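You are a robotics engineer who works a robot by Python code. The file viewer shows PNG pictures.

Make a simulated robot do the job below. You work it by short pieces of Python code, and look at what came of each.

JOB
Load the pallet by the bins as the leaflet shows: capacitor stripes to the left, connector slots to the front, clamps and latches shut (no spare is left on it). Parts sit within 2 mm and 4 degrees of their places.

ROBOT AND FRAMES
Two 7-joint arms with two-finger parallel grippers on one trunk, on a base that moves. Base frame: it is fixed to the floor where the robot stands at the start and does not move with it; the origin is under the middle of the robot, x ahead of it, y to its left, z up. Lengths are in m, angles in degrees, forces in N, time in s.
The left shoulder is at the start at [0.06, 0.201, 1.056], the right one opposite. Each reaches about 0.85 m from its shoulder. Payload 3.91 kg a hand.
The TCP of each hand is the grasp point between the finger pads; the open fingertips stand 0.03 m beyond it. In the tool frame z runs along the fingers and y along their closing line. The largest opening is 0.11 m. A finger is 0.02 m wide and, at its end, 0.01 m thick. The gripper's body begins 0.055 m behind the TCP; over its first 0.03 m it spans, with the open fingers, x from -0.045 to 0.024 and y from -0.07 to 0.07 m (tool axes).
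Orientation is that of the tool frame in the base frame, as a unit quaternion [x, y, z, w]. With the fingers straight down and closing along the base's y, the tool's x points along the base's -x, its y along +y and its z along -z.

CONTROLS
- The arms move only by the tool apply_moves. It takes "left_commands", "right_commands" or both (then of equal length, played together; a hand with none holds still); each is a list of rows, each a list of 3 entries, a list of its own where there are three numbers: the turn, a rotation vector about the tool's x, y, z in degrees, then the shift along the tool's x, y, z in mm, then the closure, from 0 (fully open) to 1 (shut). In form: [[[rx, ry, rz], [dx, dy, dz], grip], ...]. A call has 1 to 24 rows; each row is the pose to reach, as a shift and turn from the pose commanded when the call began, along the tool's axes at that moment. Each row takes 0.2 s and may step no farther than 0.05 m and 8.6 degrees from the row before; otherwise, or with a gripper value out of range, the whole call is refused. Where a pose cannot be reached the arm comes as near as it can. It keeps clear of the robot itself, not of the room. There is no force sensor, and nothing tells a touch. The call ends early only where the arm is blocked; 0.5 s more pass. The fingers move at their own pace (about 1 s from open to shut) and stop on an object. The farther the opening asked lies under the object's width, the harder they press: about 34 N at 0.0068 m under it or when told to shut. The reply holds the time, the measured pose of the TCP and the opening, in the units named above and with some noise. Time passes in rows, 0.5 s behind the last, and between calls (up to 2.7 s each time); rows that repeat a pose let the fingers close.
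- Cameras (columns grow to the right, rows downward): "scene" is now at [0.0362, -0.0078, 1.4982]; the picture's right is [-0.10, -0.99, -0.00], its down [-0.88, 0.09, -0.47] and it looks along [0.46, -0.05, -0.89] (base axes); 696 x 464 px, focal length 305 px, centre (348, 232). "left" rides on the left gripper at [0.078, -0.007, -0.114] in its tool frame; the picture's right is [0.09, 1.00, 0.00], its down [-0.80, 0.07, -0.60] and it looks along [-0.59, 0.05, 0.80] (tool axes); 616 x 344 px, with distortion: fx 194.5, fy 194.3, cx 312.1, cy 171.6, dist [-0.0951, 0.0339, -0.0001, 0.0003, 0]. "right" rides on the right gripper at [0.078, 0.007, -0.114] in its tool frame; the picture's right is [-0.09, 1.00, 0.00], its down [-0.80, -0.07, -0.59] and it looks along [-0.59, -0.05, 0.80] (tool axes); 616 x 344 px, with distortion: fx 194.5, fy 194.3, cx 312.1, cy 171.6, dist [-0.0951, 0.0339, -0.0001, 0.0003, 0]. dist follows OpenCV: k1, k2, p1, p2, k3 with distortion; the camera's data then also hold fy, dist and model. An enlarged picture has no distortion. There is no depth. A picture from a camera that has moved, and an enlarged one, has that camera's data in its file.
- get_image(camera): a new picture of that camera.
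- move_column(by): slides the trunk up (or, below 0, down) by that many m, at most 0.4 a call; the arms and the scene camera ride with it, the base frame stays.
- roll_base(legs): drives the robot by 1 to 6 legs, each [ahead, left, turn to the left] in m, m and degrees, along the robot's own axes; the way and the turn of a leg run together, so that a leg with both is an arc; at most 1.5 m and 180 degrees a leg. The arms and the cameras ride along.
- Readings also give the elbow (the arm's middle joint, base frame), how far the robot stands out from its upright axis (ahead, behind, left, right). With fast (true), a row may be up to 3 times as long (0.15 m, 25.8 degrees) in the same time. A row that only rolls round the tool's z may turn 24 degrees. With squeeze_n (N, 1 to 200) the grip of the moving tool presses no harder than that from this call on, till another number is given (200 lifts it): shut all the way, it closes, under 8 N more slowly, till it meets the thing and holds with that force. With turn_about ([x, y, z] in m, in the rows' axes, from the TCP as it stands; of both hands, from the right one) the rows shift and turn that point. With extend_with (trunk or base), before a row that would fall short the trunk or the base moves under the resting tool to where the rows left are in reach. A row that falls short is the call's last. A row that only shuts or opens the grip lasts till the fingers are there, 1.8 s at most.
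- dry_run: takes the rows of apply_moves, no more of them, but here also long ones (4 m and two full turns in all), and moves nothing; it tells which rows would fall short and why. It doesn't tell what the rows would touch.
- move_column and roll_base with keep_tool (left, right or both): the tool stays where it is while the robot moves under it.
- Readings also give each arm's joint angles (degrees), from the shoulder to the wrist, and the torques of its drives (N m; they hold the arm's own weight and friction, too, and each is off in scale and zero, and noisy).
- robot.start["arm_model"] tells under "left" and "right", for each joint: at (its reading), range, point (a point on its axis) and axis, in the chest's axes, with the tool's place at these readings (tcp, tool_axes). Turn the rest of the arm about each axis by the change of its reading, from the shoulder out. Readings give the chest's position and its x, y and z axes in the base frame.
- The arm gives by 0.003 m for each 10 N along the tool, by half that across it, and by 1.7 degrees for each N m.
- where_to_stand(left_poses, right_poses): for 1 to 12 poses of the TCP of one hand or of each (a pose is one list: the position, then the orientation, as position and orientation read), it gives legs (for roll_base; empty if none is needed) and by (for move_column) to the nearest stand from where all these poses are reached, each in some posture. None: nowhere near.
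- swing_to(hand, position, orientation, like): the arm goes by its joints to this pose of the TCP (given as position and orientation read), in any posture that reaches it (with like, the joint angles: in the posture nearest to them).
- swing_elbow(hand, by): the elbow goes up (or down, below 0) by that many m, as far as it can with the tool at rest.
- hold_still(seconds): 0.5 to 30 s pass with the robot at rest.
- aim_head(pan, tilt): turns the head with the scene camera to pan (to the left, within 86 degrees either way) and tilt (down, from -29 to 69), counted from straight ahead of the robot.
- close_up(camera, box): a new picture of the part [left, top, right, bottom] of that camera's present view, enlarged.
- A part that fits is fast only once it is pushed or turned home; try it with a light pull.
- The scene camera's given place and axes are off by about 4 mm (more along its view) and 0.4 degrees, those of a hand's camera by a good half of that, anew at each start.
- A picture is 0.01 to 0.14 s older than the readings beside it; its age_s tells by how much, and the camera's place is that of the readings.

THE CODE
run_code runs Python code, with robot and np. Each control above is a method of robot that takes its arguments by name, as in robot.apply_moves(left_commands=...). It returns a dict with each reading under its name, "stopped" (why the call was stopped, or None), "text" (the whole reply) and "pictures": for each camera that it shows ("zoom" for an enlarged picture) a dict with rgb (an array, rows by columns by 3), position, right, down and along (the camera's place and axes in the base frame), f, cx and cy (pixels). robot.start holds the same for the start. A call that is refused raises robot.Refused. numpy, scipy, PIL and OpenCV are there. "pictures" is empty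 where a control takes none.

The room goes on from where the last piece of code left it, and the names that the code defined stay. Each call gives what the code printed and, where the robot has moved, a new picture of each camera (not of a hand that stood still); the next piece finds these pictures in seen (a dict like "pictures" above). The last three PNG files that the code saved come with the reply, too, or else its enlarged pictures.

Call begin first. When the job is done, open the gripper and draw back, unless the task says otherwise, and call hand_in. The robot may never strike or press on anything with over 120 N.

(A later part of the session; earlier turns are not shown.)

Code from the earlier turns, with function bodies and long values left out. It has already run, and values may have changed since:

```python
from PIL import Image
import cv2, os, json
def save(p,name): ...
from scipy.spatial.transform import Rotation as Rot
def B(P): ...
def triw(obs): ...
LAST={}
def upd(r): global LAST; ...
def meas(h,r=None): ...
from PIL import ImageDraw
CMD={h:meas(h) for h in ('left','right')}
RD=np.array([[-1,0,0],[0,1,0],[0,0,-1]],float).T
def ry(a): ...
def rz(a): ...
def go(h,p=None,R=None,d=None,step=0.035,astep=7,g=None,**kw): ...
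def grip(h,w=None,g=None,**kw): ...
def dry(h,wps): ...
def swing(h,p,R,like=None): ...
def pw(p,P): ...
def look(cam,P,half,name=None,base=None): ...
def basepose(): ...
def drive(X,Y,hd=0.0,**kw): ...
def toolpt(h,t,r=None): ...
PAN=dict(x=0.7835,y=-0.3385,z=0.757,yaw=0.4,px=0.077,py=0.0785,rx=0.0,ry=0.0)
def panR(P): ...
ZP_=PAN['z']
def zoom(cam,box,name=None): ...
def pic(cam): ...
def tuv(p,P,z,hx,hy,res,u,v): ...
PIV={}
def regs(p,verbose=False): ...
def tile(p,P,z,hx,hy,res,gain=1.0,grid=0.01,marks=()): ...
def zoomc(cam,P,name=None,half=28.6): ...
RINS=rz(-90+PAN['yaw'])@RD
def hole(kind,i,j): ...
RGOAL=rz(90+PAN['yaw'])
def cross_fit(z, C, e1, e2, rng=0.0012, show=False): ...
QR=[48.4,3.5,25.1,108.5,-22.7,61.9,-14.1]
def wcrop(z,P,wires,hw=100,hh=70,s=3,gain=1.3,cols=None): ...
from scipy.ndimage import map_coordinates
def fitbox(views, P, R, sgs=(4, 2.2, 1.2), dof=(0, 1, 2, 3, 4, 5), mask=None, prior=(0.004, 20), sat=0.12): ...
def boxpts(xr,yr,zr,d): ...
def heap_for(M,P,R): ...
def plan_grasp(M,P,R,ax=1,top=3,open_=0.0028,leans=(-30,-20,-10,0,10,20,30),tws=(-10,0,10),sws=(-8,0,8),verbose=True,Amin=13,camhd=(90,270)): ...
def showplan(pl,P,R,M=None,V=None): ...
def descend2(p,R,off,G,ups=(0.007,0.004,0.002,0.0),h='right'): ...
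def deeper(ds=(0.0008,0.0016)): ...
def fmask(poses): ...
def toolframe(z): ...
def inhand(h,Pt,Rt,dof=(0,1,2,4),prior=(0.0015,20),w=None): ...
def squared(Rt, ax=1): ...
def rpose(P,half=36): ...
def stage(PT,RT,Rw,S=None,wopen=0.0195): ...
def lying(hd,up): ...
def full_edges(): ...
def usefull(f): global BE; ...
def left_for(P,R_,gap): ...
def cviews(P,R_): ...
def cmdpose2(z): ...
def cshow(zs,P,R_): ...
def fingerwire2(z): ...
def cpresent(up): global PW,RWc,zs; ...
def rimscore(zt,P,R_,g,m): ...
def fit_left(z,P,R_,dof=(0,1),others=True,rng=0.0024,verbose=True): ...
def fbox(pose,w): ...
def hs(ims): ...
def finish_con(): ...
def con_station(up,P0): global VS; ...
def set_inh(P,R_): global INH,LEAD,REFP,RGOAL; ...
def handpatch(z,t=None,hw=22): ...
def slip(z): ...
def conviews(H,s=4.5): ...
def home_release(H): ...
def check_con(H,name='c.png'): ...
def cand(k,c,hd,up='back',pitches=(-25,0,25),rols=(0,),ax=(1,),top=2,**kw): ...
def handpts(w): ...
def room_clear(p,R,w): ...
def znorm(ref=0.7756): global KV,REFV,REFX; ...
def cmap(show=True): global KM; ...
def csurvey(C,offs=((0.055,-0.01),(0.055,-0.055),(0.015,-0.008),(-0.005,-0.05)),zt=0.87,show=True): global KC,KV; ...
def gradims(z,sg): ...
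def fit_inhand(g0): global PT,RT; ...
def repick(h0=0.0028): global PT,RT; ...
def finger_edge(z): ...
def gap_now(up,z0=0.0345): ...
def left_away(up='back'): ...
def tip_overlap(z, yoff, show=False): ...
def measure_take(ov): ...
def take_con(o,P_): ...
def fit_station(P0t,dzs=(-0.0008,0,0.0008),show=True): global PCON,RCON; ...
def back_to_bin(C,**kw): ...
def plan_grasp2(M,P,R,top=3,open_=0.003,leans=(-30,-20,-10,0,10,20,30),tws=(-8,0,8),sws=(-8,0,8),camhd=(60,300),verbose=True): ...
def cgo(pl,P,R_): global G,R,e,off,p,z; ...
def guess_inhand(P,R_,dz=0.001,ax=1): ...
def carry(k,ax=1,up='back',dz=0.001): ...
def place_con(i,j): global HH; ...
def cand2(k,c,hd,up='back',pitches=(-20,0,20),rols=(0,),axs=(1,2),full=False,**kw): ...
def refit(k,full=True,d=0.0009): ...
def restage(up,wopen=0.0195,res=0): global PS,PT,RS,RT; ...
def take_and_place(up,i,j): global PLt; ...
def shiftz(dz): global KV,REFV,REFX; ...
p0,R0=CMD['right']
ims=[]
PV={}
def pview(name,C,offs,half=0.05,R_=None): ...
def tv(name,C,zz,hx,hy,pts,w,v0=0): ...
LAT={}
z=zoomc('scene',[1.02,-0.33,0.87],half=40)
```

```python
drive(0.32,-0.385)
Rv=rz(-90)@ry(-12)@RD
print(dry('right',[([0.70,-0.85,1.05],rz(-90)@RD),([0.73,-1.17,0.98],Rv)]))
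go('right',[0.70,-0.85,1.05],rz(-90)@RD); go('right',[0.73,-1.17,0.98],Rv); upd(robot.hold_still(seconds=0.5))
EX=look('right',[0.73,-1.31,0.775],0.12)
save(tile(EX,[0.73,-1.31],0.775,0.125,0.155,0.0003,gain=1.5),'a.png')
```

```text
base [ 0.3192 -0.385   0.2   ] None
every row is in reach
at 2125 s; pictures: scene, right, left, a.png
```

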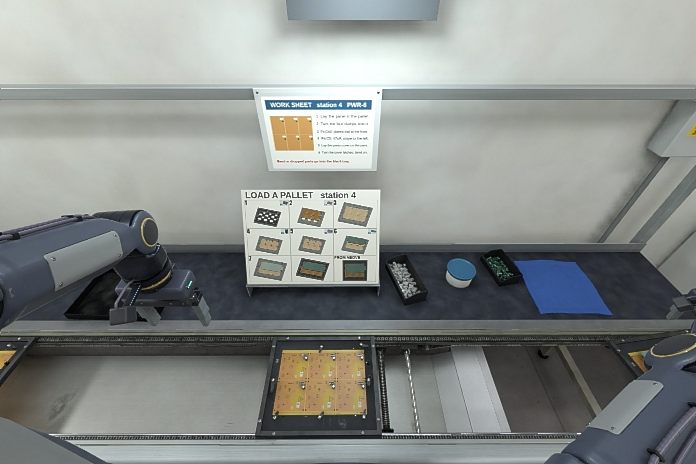

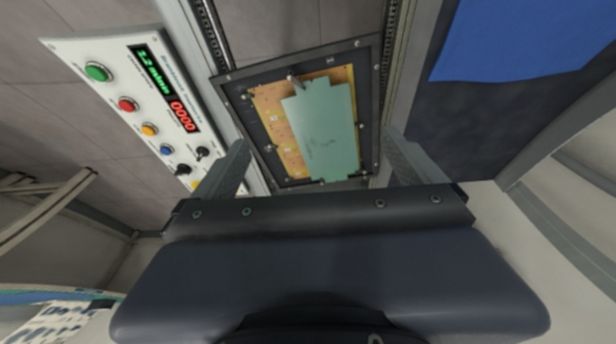

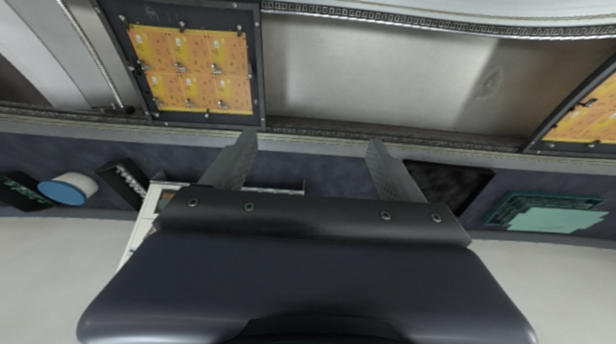

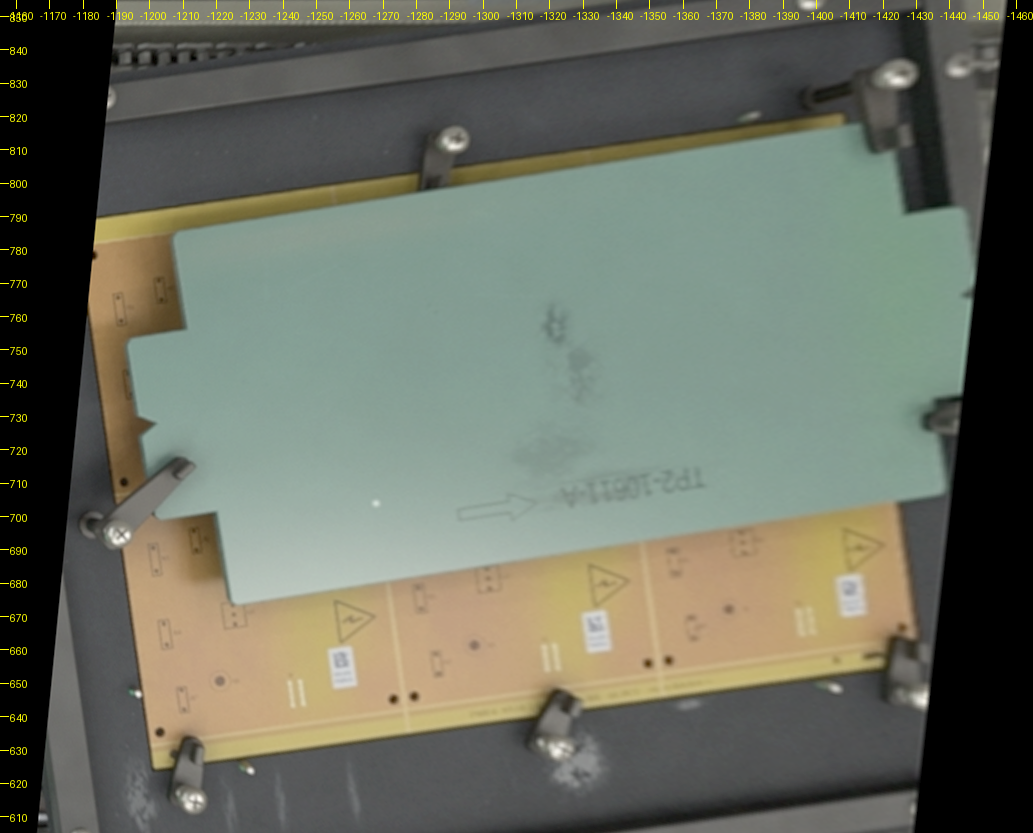

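```python
EX=zoom('right',[215,60,385,195]); print(EX['rgb'].shape)
S_=2.4; save((255*(cv2.resize(EX['rgb'],None,fx=S_,fy=S_,interpolation=cv2.INTER_CUBIC)/255.)**(1/1.5)).astype(np.uint8),'a.png')
```

```text
(346, 616, 3)
at 2125 s; pictures: a.png
```

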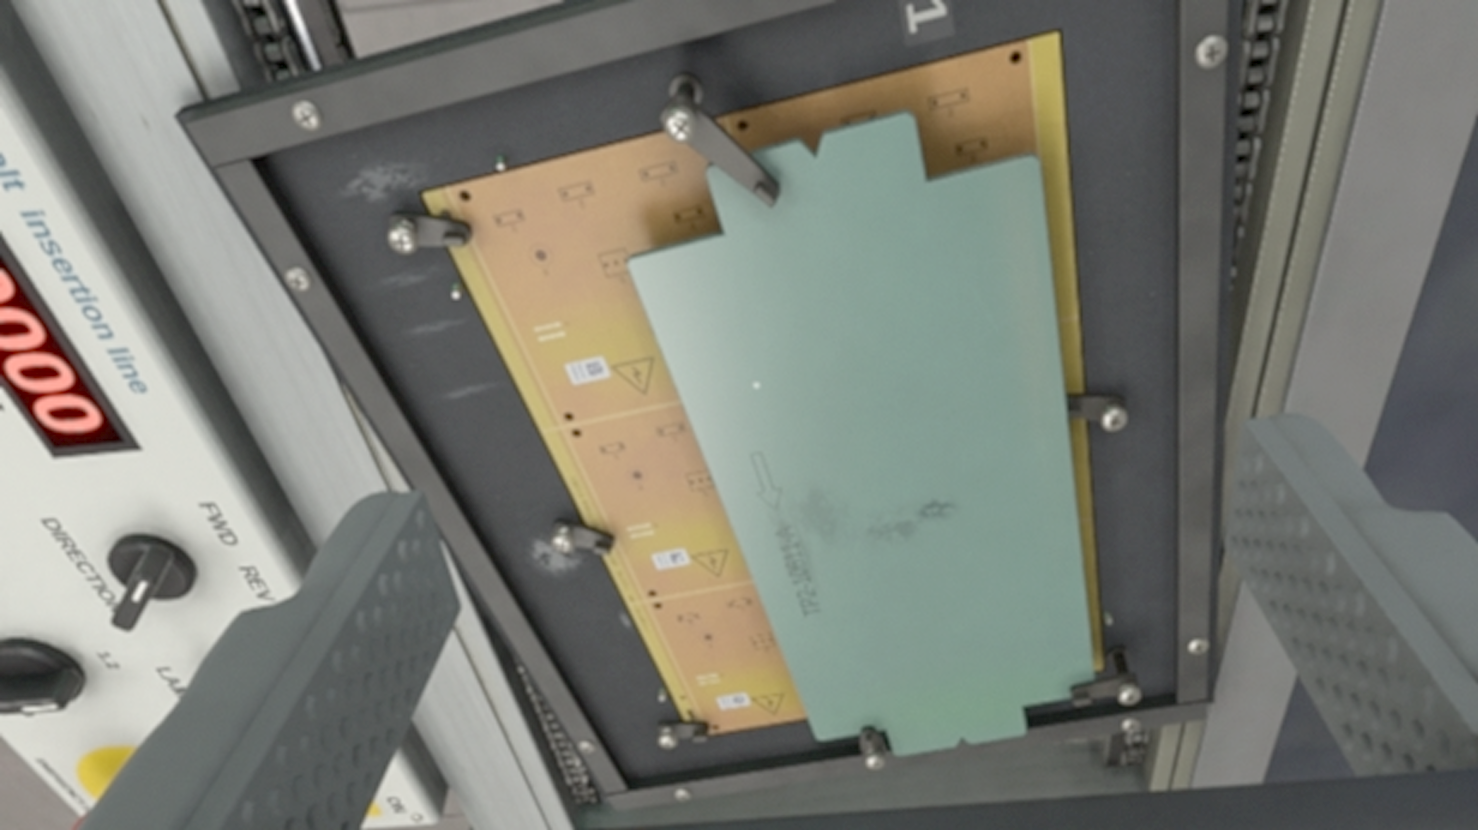

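```python
obj=np.array([LAT['Lscrew'],LAT['RRscrew'],LAT['Rscrew'],PIV['FL'],PIV['FM'],PIV['FR'],PIV['RM']])
px=(np.array([(677,123),(1128,693),(875,760),(399,236),(560,540),(665,738),(1114,418)],float)+0.5)/S_-0.5
K=np.array([[EX['f'],0,EX['cx']],[0,EX.get('fy',EX['f']),EX['cy']],[0,0,1]])
ok,rv,tv_=cv2.solvePnP(B(obj).astype(np.float64),px,K,None,flags=cv2.SOLVEPNP_SQPNP); rv,tv_=cv2.solvePnPRefineLM(B(obj).astype(np.float64),px,K,None,rv,tv_)
Rc=cv2.Rodrigues(rv)[0]; EXr=dict(EX,position=(-Rc.T@tv_).ravel(),right=Rc[0],down=Rc[1],along=Rc[2]); print((pw(EXr,obj)-px).round(2))
A0=np.array([EX['right'],EX['down'],EX['along']]); 
def exzoom(box):
    z=zoom('right',box); A=np.array([z['right'],z['down'],z['along']]); print('axes differ by',np.degrees(Rot.from_matrix(A@A0.T).magnitude()).round(2)); return dict(z,position=EXr['position'],right=Rc[0],down=Rc[1],along=Rc[2])
EXa=exzoom([262,66,365,124]); EXb=exzoom([282,135,385,193])
save(np.hstack([tile(EXa,[0.74,-0.225],0.775,0.075,0.05,0.0002,gain=1.5),tile(EXb,[0.74,-0.41],0.775,0.075,0.05,0.0002,gain=1.5)]),'a.png')
```

```text
[[ 0.13  1.57]
 [-0.37  0.68]
 [-0.81  0.63]
 [-0.45 -1.06]
 [ 0.43 -0.05]
 [ 0.62  0.07]
 [ 0.44 -1.86]]
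axes differ by 0.0
axes differ by 0.0
at 2125 s; pictures: a.png
```

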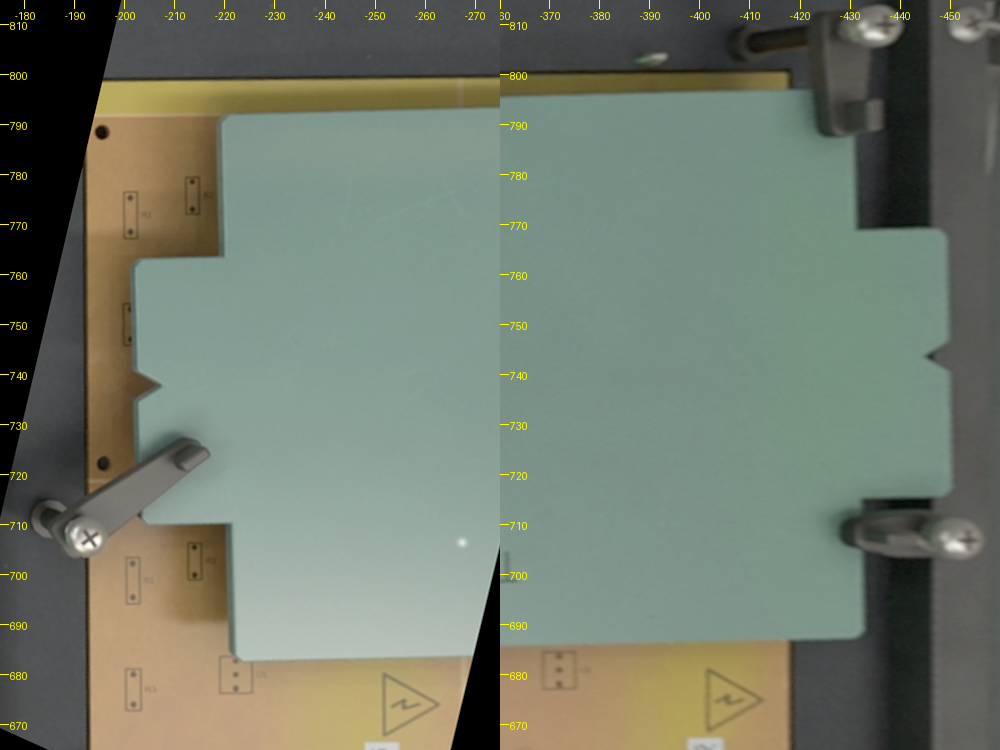

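```python
go('right',[0.70,-0.85,1.05],rz(-90)@RD); b=basepose(); go('right',[b[0]+0.34,b[1]-0.38,1.10],RD); go('left',[b[0]+0.33,b[1]+0.33,1.12],RD)
drive(0.24,-0.10); drive(0.24,0.11); upd(robot.aim_head(pan=30,tilt=58))
```

```text
base [ 0.2404 -0.0981  0.    ] None
base [0.2416 0.1126 0.3   ] None
at 2137 s; pictures: scene, right, left
```

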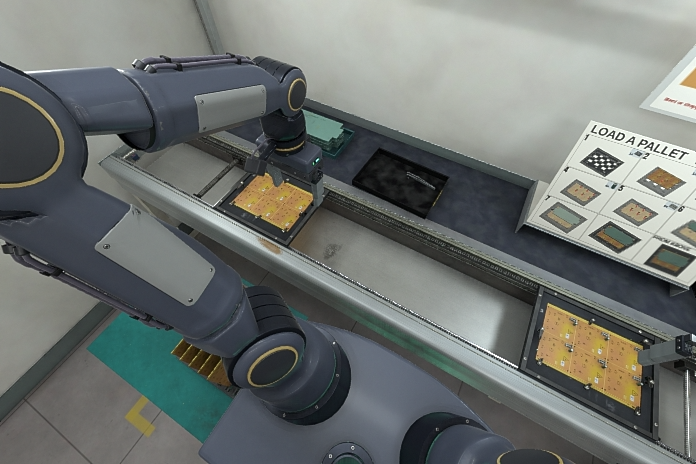

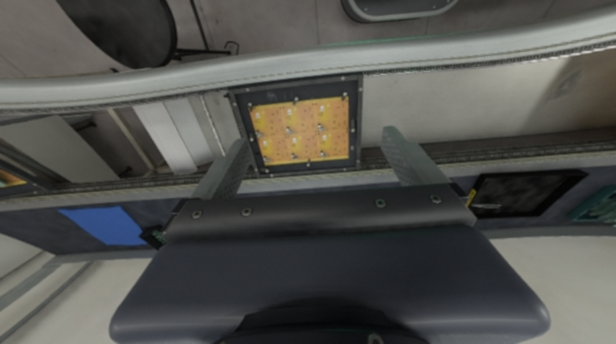

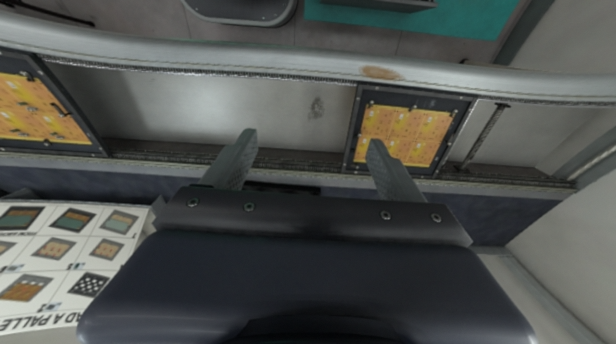

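```python
drive(0.0,0.03); upd(robot.aim_head(pan=15,tilt=62)); p=pic('scene')
im=Image.fromarray(cv2.resize(p['rgb'],None,fx=1.5,fy=1.5,interpolation=cv2.INTER_CUBIC)); D=ImageDraw.Draw(im)
for Y in (-0.2,0,0.2,0.4,0.6):
    for X in (0.3,0.5,0.7):
        u,v=pw(p,[X,Y,0])*1.5; D.ellipse([u-2,v-2,u+2,v+2],fill=(255,0,0)); D.text((u+3,v),'%.1f,%.1f'%(X,Y),fill=(255,255,0))
im.save('a.png')
```

```text
base [ 0.0012  0.0262 -0.3   ] None
at 2140 s; pictures: scene, right, left, a.png
```

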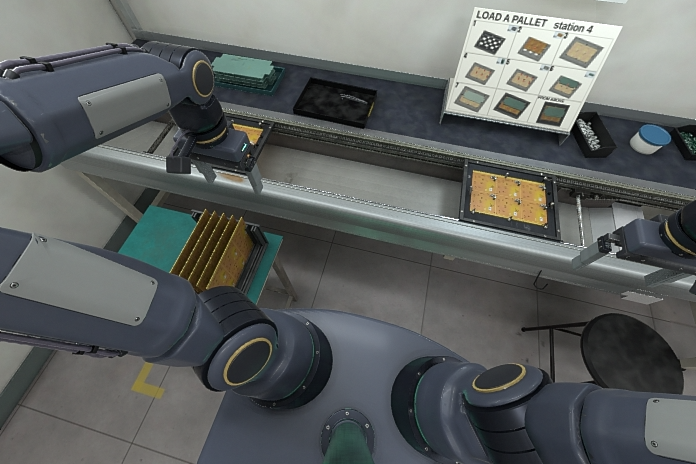

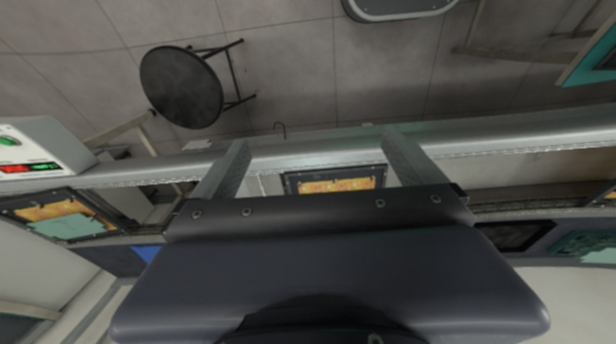

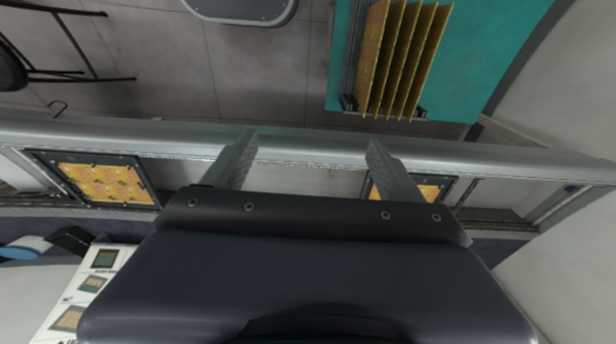

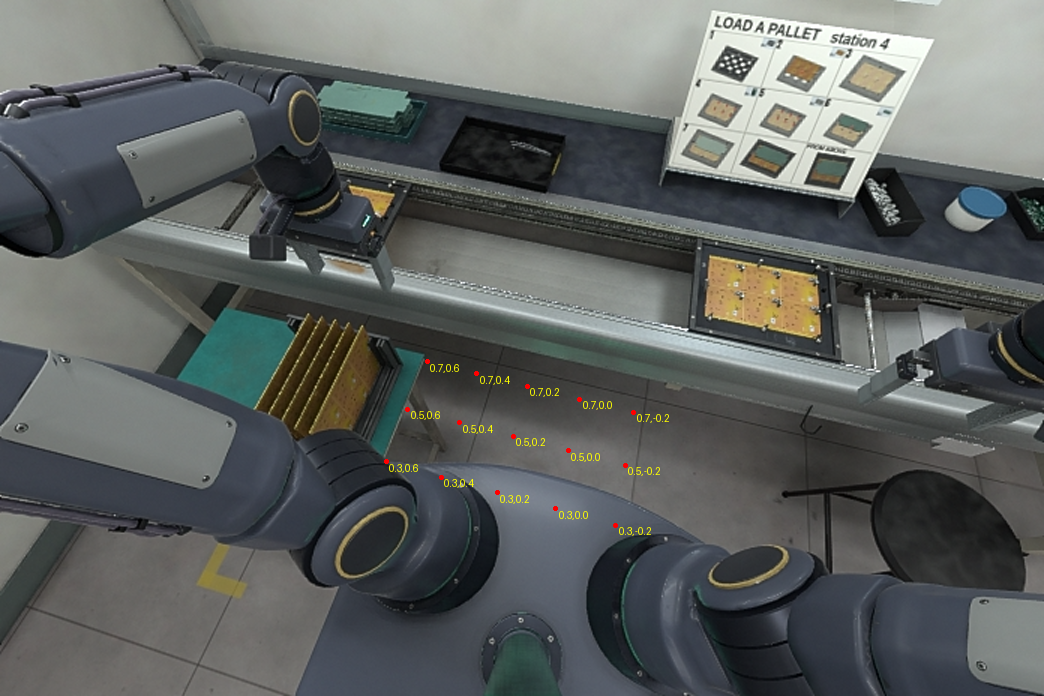

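```python
drive(0.24,0.10); drive(0.53,0.11); upd(robot.aim_head(pan=40,tilt=45))
CC=np.array([1.033,0.738,0.828]); grip('left',0.11)
Rv=rz(20)@ry(-25)@RD
print(dry('left',[([0.92,0.62,1.05],Rv),([0.99,0.72,0.98],Rv)]))
go('left',[0.92,0.62,1.05],Rv); go('left',[0.99,0.72,0.98],Rv); upd(robot.hold_still(seconds=0.5))
C1=cmdpose2(look('left',CC,0.12)); save((255*(cv2.resize(C1['rgb'][::-1,::-1],None,fx=1.8,fy=1.8,interpolation=cv2.INTER_CUBIC)/255.)**(1/1.3)).astype(np.uint8),'a.png')
```

```text
base [ 0.232   0.1035 -0.3   ] None
base [ 0.5383  0.1097 -0.3   ] None
every row is in reach
at 2152 s; pictures: scene, right, left, a.png
```

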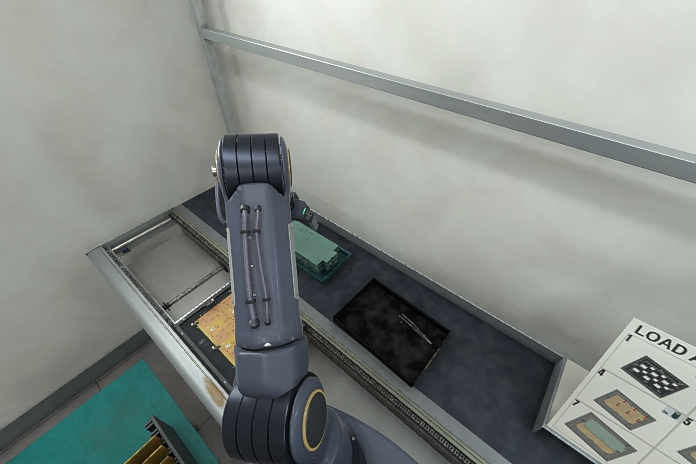

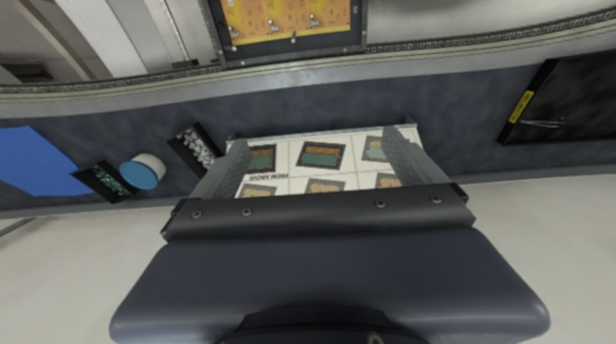

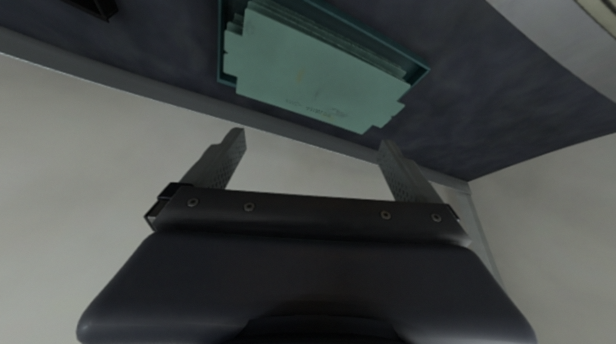

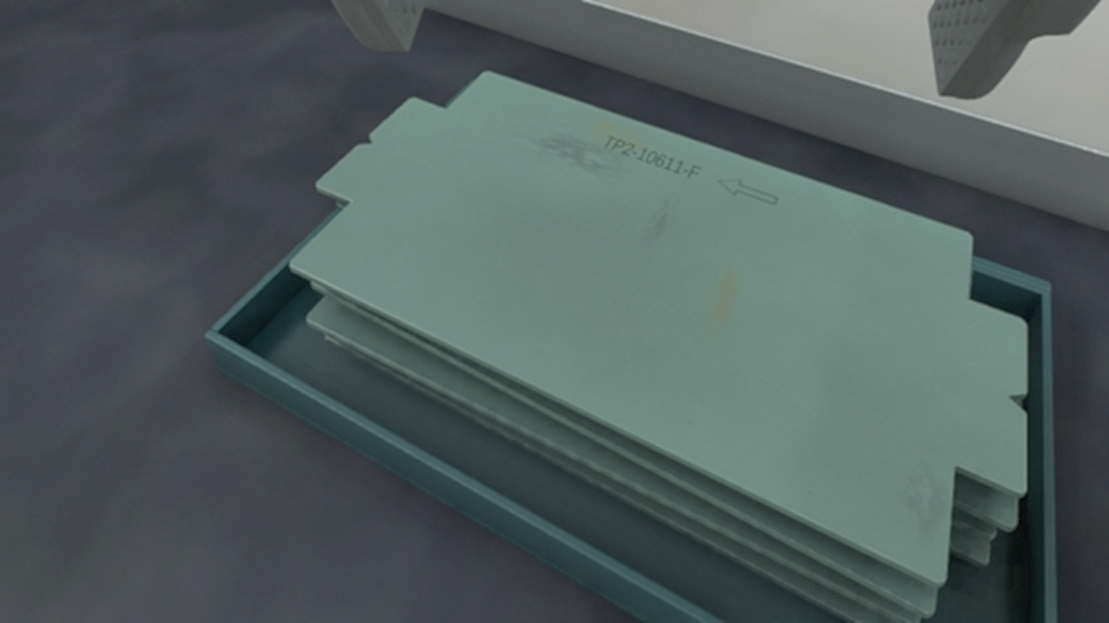

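```python
R90=rz(90)@RD; pts=[[1.033,0.66,0.99],[1.033,0.76,0.99],[0.985,0.72,0.99],[1.06,0.70,0.99]]
print(dry('left',[([0.98,0.68,1.02],R90)]+[(q,R90) for q in pts]+[([1.033,0.738,0.85],R90)]))
go('left',[0.98,0.68,1.02],R90); CV=[]
for q in pts:
    go('left',q); upd(robot.hold_still(seconds=0.5)); pc=pic('left'); b_=np.array([pw(pc,CC+[a,b,0]) for a in (-0.065,0.065) for b in (-0.13,0.13)]); lo=np.maximum(b_.min(0),0); hi=np.minimum(b_.max(0),[616,344])
    CV.append(cmdpose2(zoom('left',[lo[0],lo[1],hi[0],hi[1]])))
print(LAST['left_joint angles'])
T=[tile(v,CC,0.828,0.07,0.135,0.0005,gain=1.2,grid=0.02) for v in CV]; save(np.vstack([np.hstack(T[:2]),np.hstack(T[2:])]),'a.png')
```

```text
every row is in reach
[18.8, 58.3, -56.0, 43.8, 33.0, 76.8, 37.3]
at 2161 s; pictures: scene, left, a.png
```

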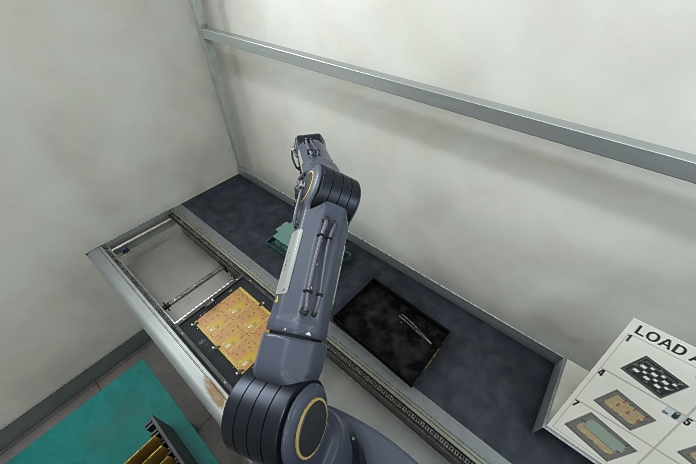

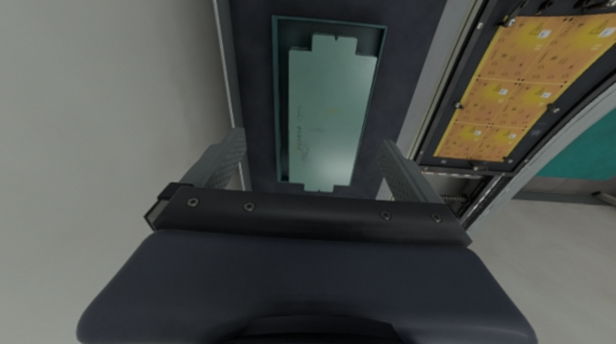

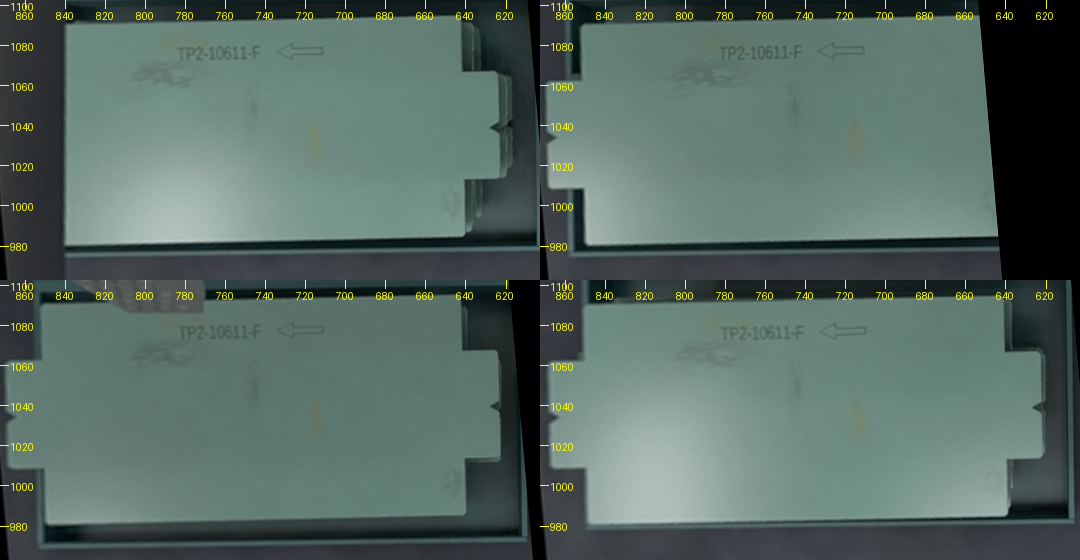

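```python
def cover_edges(h='left',zt=0.0305,xs=np.arange(0.02,0.0651,0.003),ret=False):
    out=[]; zs_=[]
    for s in (1,-1):
        z=toolframe(zoomc(h,toolpt(h,[0.035,s*0.055,zt]),half=40)); f=cv2.GaussianBlur(z['rgb'].astype(np.float32),(0,0),0.7); g=np.log(f[...,1]+10); ys=s*np.arange(0.044,0.066,0.00005); E=[]
        for x in xs:
            uv=pw(z,np.c_[0*ys+x,ys,0*ys+zt]); a=map_coordinates(g,[uv[:,1],uv[:,0]],order=1); d=a[:-8]-a[8:]; i=np.where(d>0.6*d.max())[0][0]
            while i+1<len(d) and d[i+1]>=d[i]: i+=1
            lo,hi=max(i-12,0),min(i+20,len(a)-1); lin=np.exp(a); mid=(lin[lo]+lin[hi])/2; k=lo+np.argmax(lin[lo:hi]<mid); E.append(ys[k])
        c=np.polyfit(xs,E,1); r=np.abs(np.polyval(c,xs)-E); k=r<max(0.00015,np.median(r)*2); c=np.polyfit(xs[k],np.array(E)[k],1); out.append(c); zs_.append(z)
    (a1,b1),(a2,b2)=out; xm=xs.mean(); w=(a1-a2)*xm+b1-b2
    res=dict(w=w,y0=(b1+b2)/2,yaw=np.degrees((a1+a2)/2),conv=(a1-a2))
    return (res,zs_,out) if ret else res
CYAW=1.3; CC=np.array([1.0375,0.7455,0.828]); Rp=rz(90+CYAW)@RD
grip('left',0.07); go('left',CC+[0,0,0.06],Rp); go('left',CC+[0,0,0.0385],step=0.008); hist=[]
for k in range(14):
    upd(robot.hold_still(seconds=0.5)); r=cover_edges(); hist.append(r['w']); print(round(CMD['left'][0][2],4),round(meas('left')[0][2],4),{a:round(b*(1000 if a in('w','y0') else 1),3) for a,b in r.items()})
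    if len(hist)>2 and hist[-1]-hist[-3]<0.00045: break
    go('left',d=[0,0,-0.001])
```

```text
Traceback (most recent call last):
  File "code236", line 17, in <module>
    upd(robot.hold_still(seconds=0.5)); r=cover_edges(); hist.append(r['w']); print(round(CMD['left'][0][2],4),round(meas('left')[0][2],4),{a:round(b*(1000 if a in('w','y0') else 1),3) for a,b in r.items()})
                                          ~~~~~~~~~~~^^
  File "code236", line 7, in cover_edges
    uv=pw(z,np.c_[0*ys+x,ys,0*ys+zt]); a=map_coordinates(g,[uv[:,1],uv[:,0]],order=1); d=a[:-8]-a[8:]; i=np.where(d>0.6*d.max())[0][0]
                                                                                                         ~~~~~~~~~~~~~~~~~~~~~~~~~~^^^
IndexError: index 0 is out of bounds for axis 0 with size 0
at 2165 s; pictures: scene, left, 4376_zoom.png, 4378_zoom.png
```

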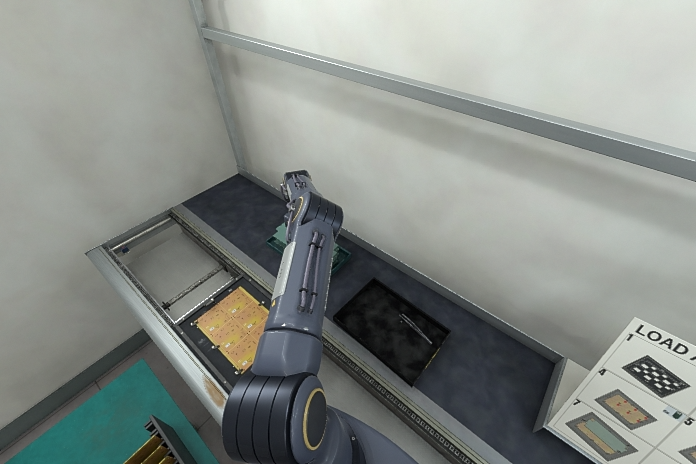

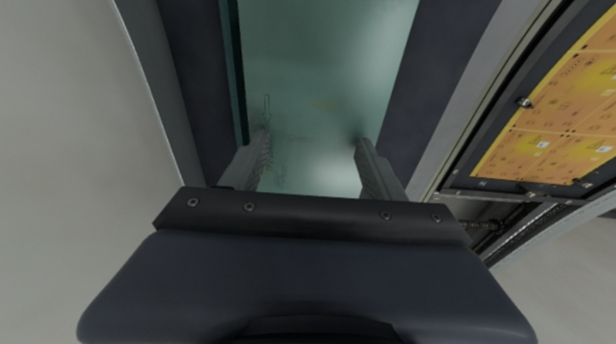

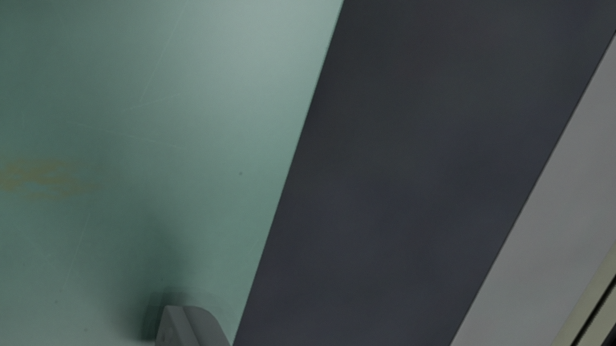

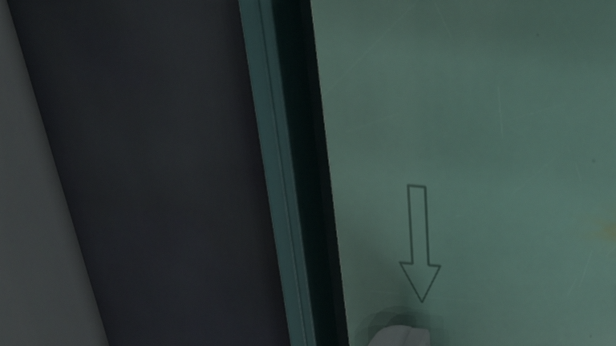

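```python
XS=np.arange(0.014,0.0531,0.003); hist=[]
for k in range(14):
    r=cover_edges(xs=XS); hist.append(r['w']); print(round(CMD['left'][0][2],4),round(meas('left')[0][2],4),{a:round(float(b)*(1000 if a in('w','y0') else 1),3) for a,b in r.items()})
    if len(hist)>2 and hist[-1]-hist[-3]<0.00045: break
    go('left',d=[0,0,-0.001]); upd(robot.hold_still(seconds=0.5))
go('left',d=[0,0,0.004])
```

```text
0.8665 0.8651 {'w': 104.493, 'y0': -0.092, 'yaw': 0.078, 'conv': -0.003}
0.8655 0.8648 {'w': 105.279, 'y0': 0.112, 'yaw': 0.12, 'conv': -0.002}
0.8645 0.8644 {'w': 106.029, 'y0': 0.332, 'yaw': 0.134, 'conv': -0.002}
0.8635 0.8644 {'w': 105.996, 'y0': 0.353, 'yaw': 0.089, 'conv': -0.002}
0.8625 0.8632 {'w': 107.329, 'y0': 0.089, 'yaw': 0.08, 'conv': -0.003}
0.8615 0.861 {'w': 108.161, 'y0': -0.314, 'yaw': 0.112, 'conv': -0.001}
0.8605 0.8607 {'w': 108.954, 'y0': -0.094, 'yaw': 0.114, 'conv': -0.002}
0.8595 0.8596 {'w': 109.804, 'y0': 0.118, 'yaw': 0.119, 'conv': -0.002}
0.8585 0.8596 {'w': 109.789, 'y0': 0.102, 'yaw': 0.11, 'conv': -0.002}
0.8575 0.8592 {'w': 110.114, 'y0': 0.328, 'yaw': 0.105, 'conv': -0.003}
at 2174 s; pictures: scene, left, 4431_zoom.png, 4435_zoom.png, 4437_zoom.png
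```

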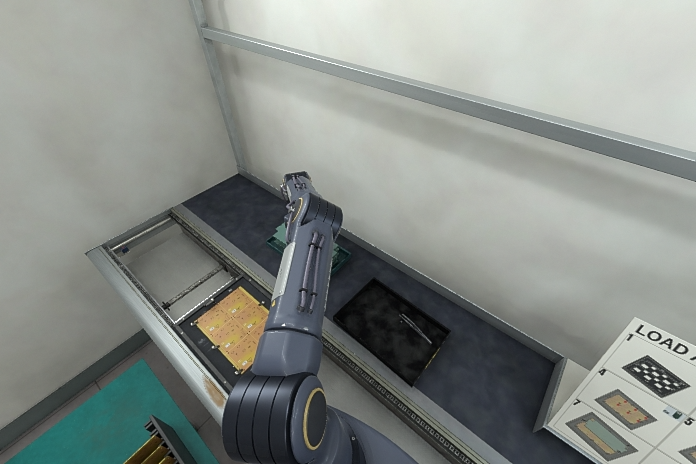

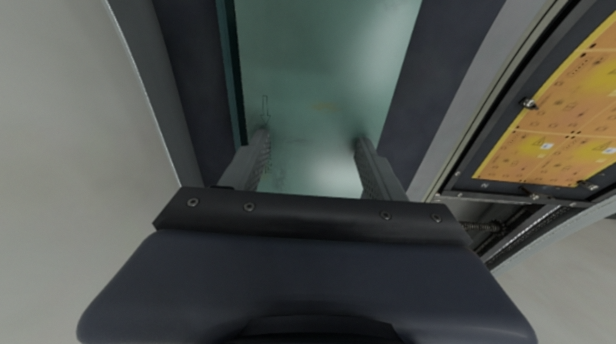

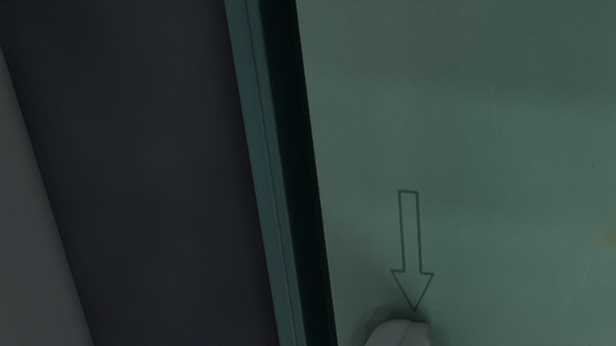

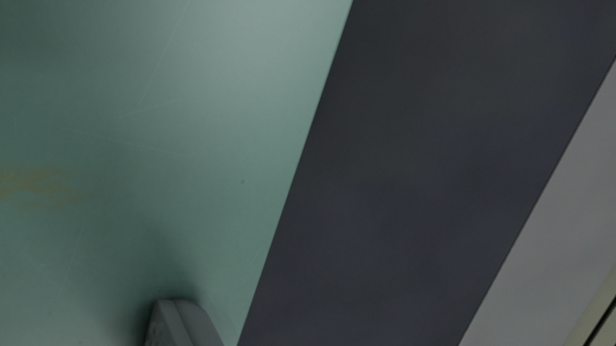

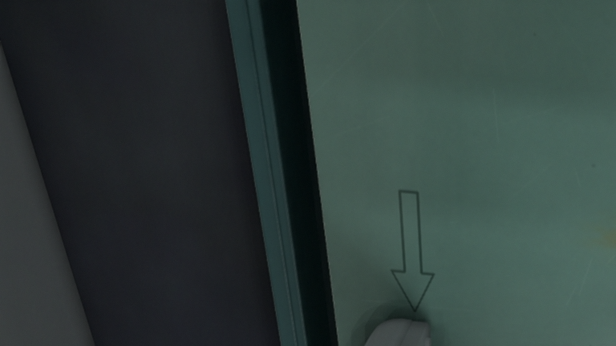

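```python
print(grip('left',g=0.0,squeeze_n=30)); go('left',d=[0,0,-0.0012]); upd(robot.hold_still(seconds=0.5)); print(LAST['left_width'])
r=cover_edges(xs=XS); print(r); zt=(109.5/1000/r['w'])*0.1445-0.114; print('cover plane in tool',zt)
ims=[]
for s in (1,-1):
    Pp=np.array([0.01,s*0.055,0.030]); z=toolframe(zoomc('left',toolpt('left',Pp)))
    ims.append(wcrop(z,Pp,[[[x,s*0.055,0.0302] for x in (0.012,0.022)],[[x,s*r['w']/2+r['y0'],0.0305] for x in (0.022,0.03)]],70,70,4,gain=1.5,cols=[(255,255,0),(255,0,255)]))
save(np.hstack(ims),'a.png')
```

```text
0.1099
0.1099
{'w': np.float64(0.10875714285714344), 'y0': np.float64(8.326007326006982e-05), 'yaw': np.float64(0.004197493004629448), 'conv': np.float64(-0.0008791208791216864)}
cover plane in tool 0.031486995928017084
at 2176 s; pictures: scene, left, a.png
```

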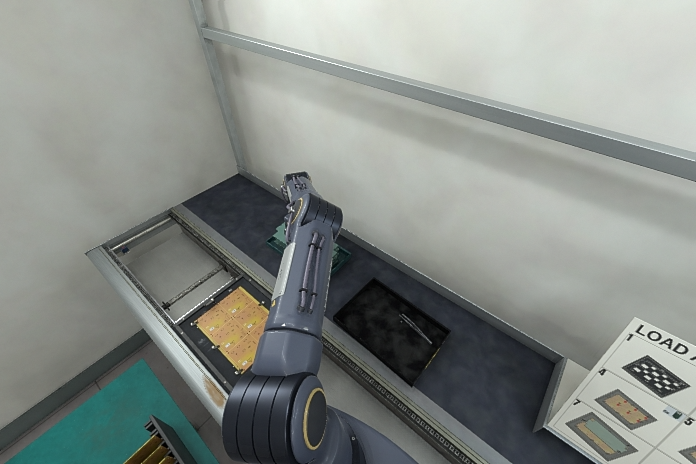

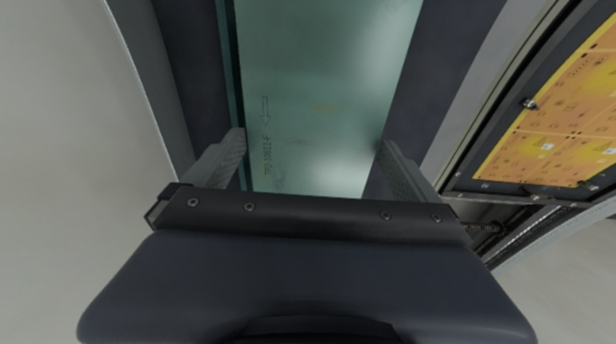

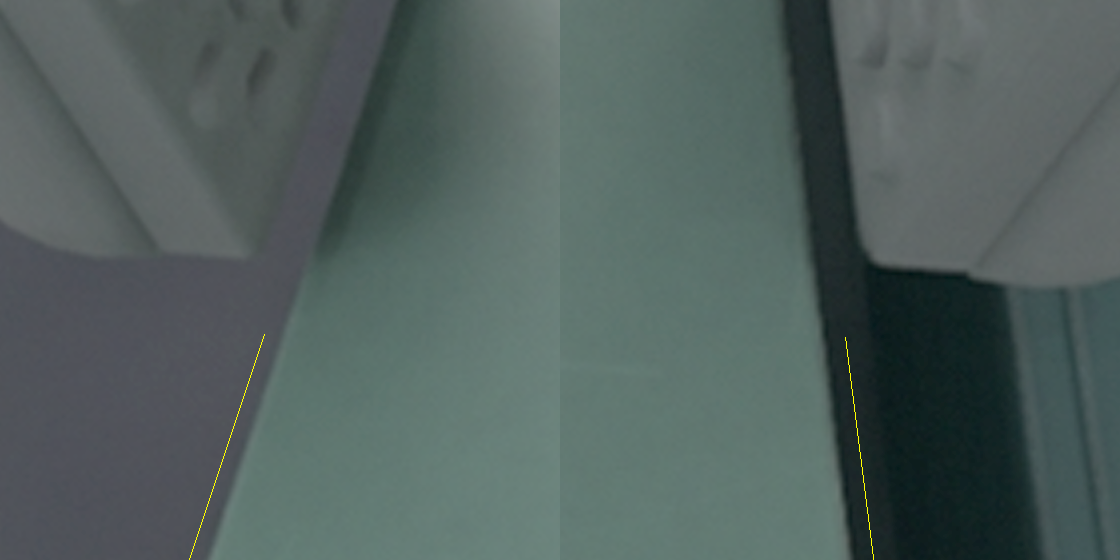

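```python
WC=0.1095
def cov_state(h='left'):
    r=cover_edges(h,xs=XS); k=WC/r['w']; zt=k*0.1445-0.114; cy=-0.007 if h=='left' else 0.007; y=cy+(r['y0']-cy)*k
    return zt,y,r['yaw'],r['conv']
z0=CMD['left'][0][2]; zt0=cov_state()[0]
for k in range(12):
    go('left',d=[0,0,-0.0008]); upd(robot.hold_still(seconds=0.5)); zt,y,yw,cv=cov_state(); lag=zt-(zt0-(z0-CMD['left'][0][2]))
    print(k,'top at z %.2f y %.2f yaw %.2f lag %.2f'%(zt*1000,y*1000,yw,lag*1000))
    if lag>0.0014 or zt<0.0235: break
```

```text
0 top at z 31.51 y 0.13 yaw -0.00 lag 0.80
1 top at z 30.36 y 0.31 yaw -0.01 lag 0.46
2 top at z 28.24 y -0.13 yaw -0.15 lag -0.87
3 top at z 28.36 y -0.14 yaw -0.13 lag 0.06
4 top at z 27.42 y -0.12 yaw -0.15 lag -0.08
5 top at z 26.70 y -0.10 yaw -0.17 lag -0.00
6 top at z 25.91 y -0.13 yaw -0.13 lag 0.01
7 top at z 24.83 y -0.15 yaw -0.11 lag -0.27
8 top at z 24.07 y -0.15 yaw -0.11 lag -0.23
9 top at z 23.37 y -0.17 yaw -0.13 lag -0.13
at 2186 s; pictures: scene, left, 4509_zoom.png, 4513_zoom.png, 4515_zoom.png
```

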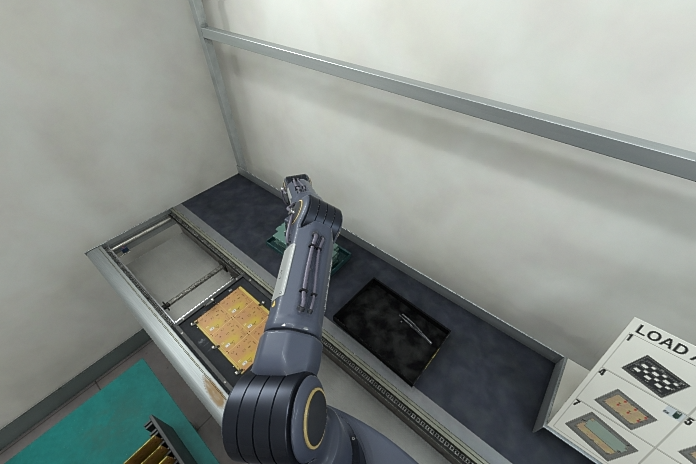

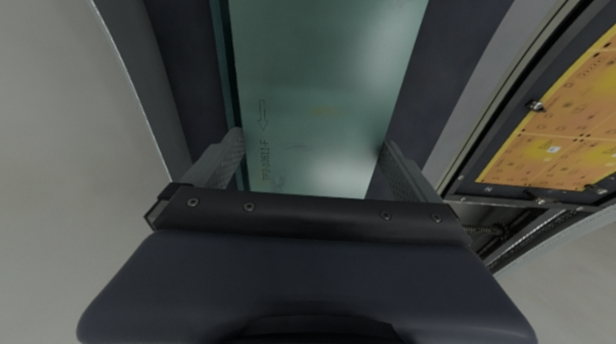

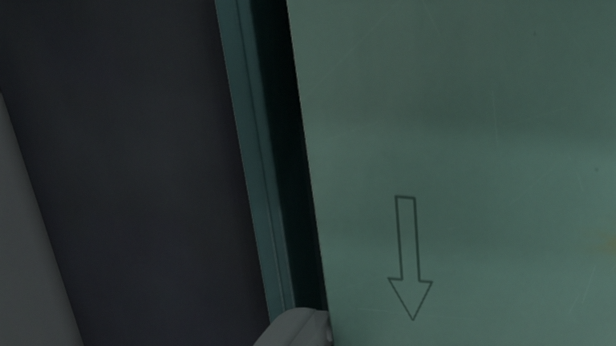

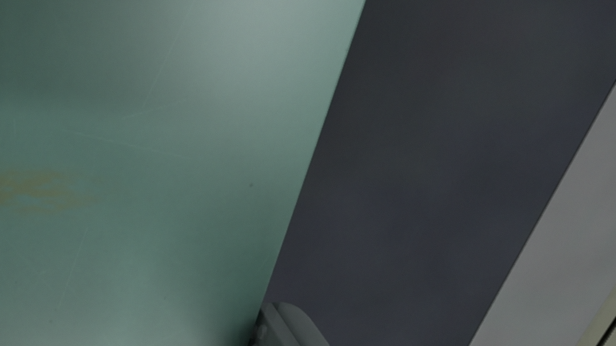

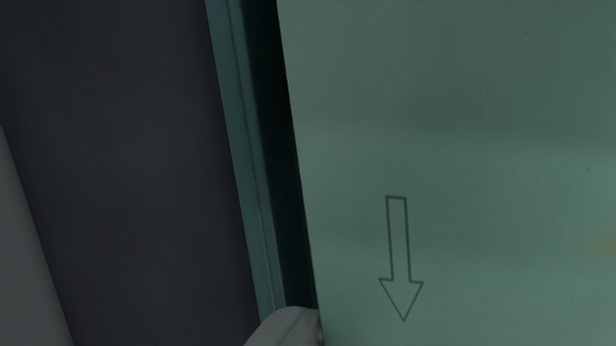

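```python
print(grip('left',0.0,squeeze_n=32)); upd(robot.hold_still(seconds=0.5)); print(LAST['left_width'],cov_state())
go('left',d=[0,0,0.008],step=0.002); upd(robot.hold_still(seconds=0.5)); print(LAST['left_width'],cov_state())
z=zoomc('scene',CC,half=38.6); save(z['rgb'],'a.png')
```

```text
0.1093
0.1093 (np.float64(0.02232746630561787), np.float64(-3.7082045285669225e-05), np.float64(-0.10073983211091807), np.float64(0.0028571428571426086))
0.1093 (np.float64(0.02229810798338623), np.float64(-1.0958077455565547e-05), np.float64(-0.1416653889059778), np.float64(0.0014285714285705762))
at 2189 s; pictures: scene, left, a.png
```

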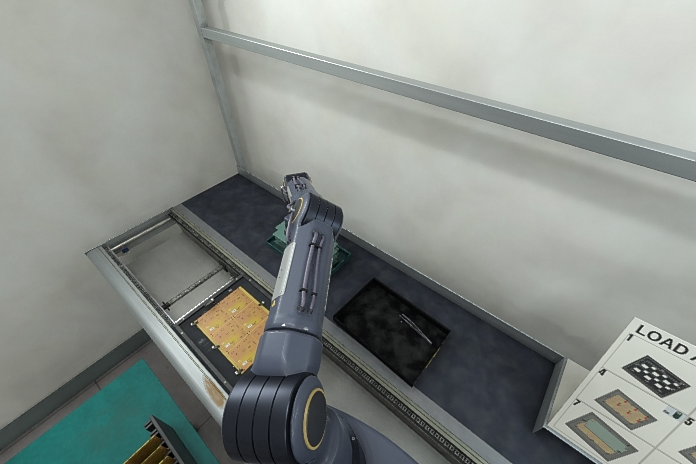

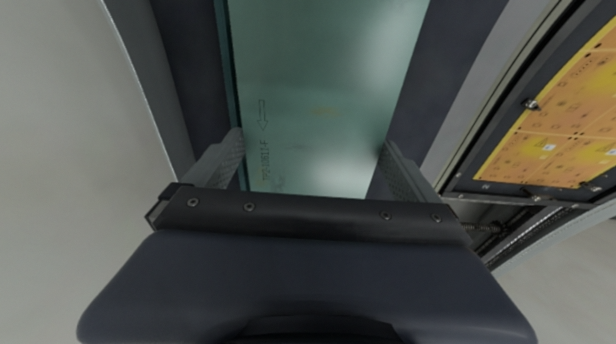

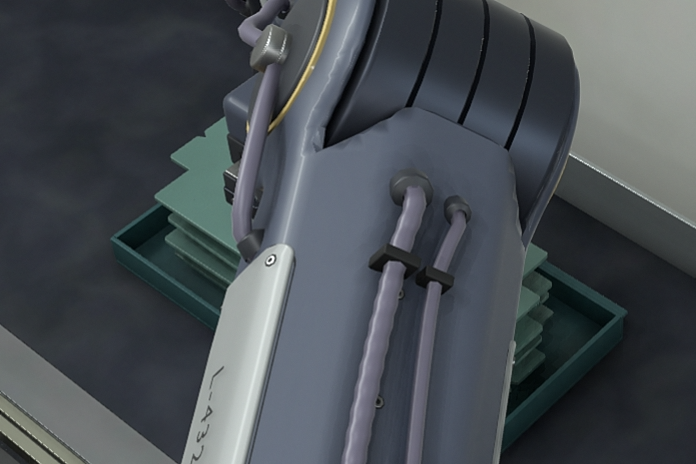

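```python
go('left',d=[0,0,0.05],step=0.01); go('left',d=[-0.03,-0.03,0.07],step=0.02)
t=dry('left',[([0.90,0.56,1.04],rz(91.3)@RD),([0.90,0.56,1.04],RD),([0.90,0.56,1.04],rz(-88.6)@RD)]); print(t)
go('left',[0.90,0.56,1.04],step=0.02)
z=zoomc('scene',CC,half=38.6); save(z['rgb'],'a.png')
if 'every row' in t:
    go('left',R=RD,astep=5); go('left',R=rz(-88.6)@RD,astep=5); print(LAST['left_width'],LAST['left_joint angles'])
    drive(0.24,0.10); drive(0.24,-0.31); upd(robot.aim_head(pan=0,tilt=60)); print(LAST['left_width'])
```

```text
every row is in reach
0.1093 [3.2, 15.0, -35.6, 103.5, -9.4, 52.1, -120.2]
base [ 0.2469  0.0992 -0.3   ] None
base [ 0.238  -0.3054 -0.3   ] None
0.1093
at 2209 s; pictures: scene, right, left, a.png
```

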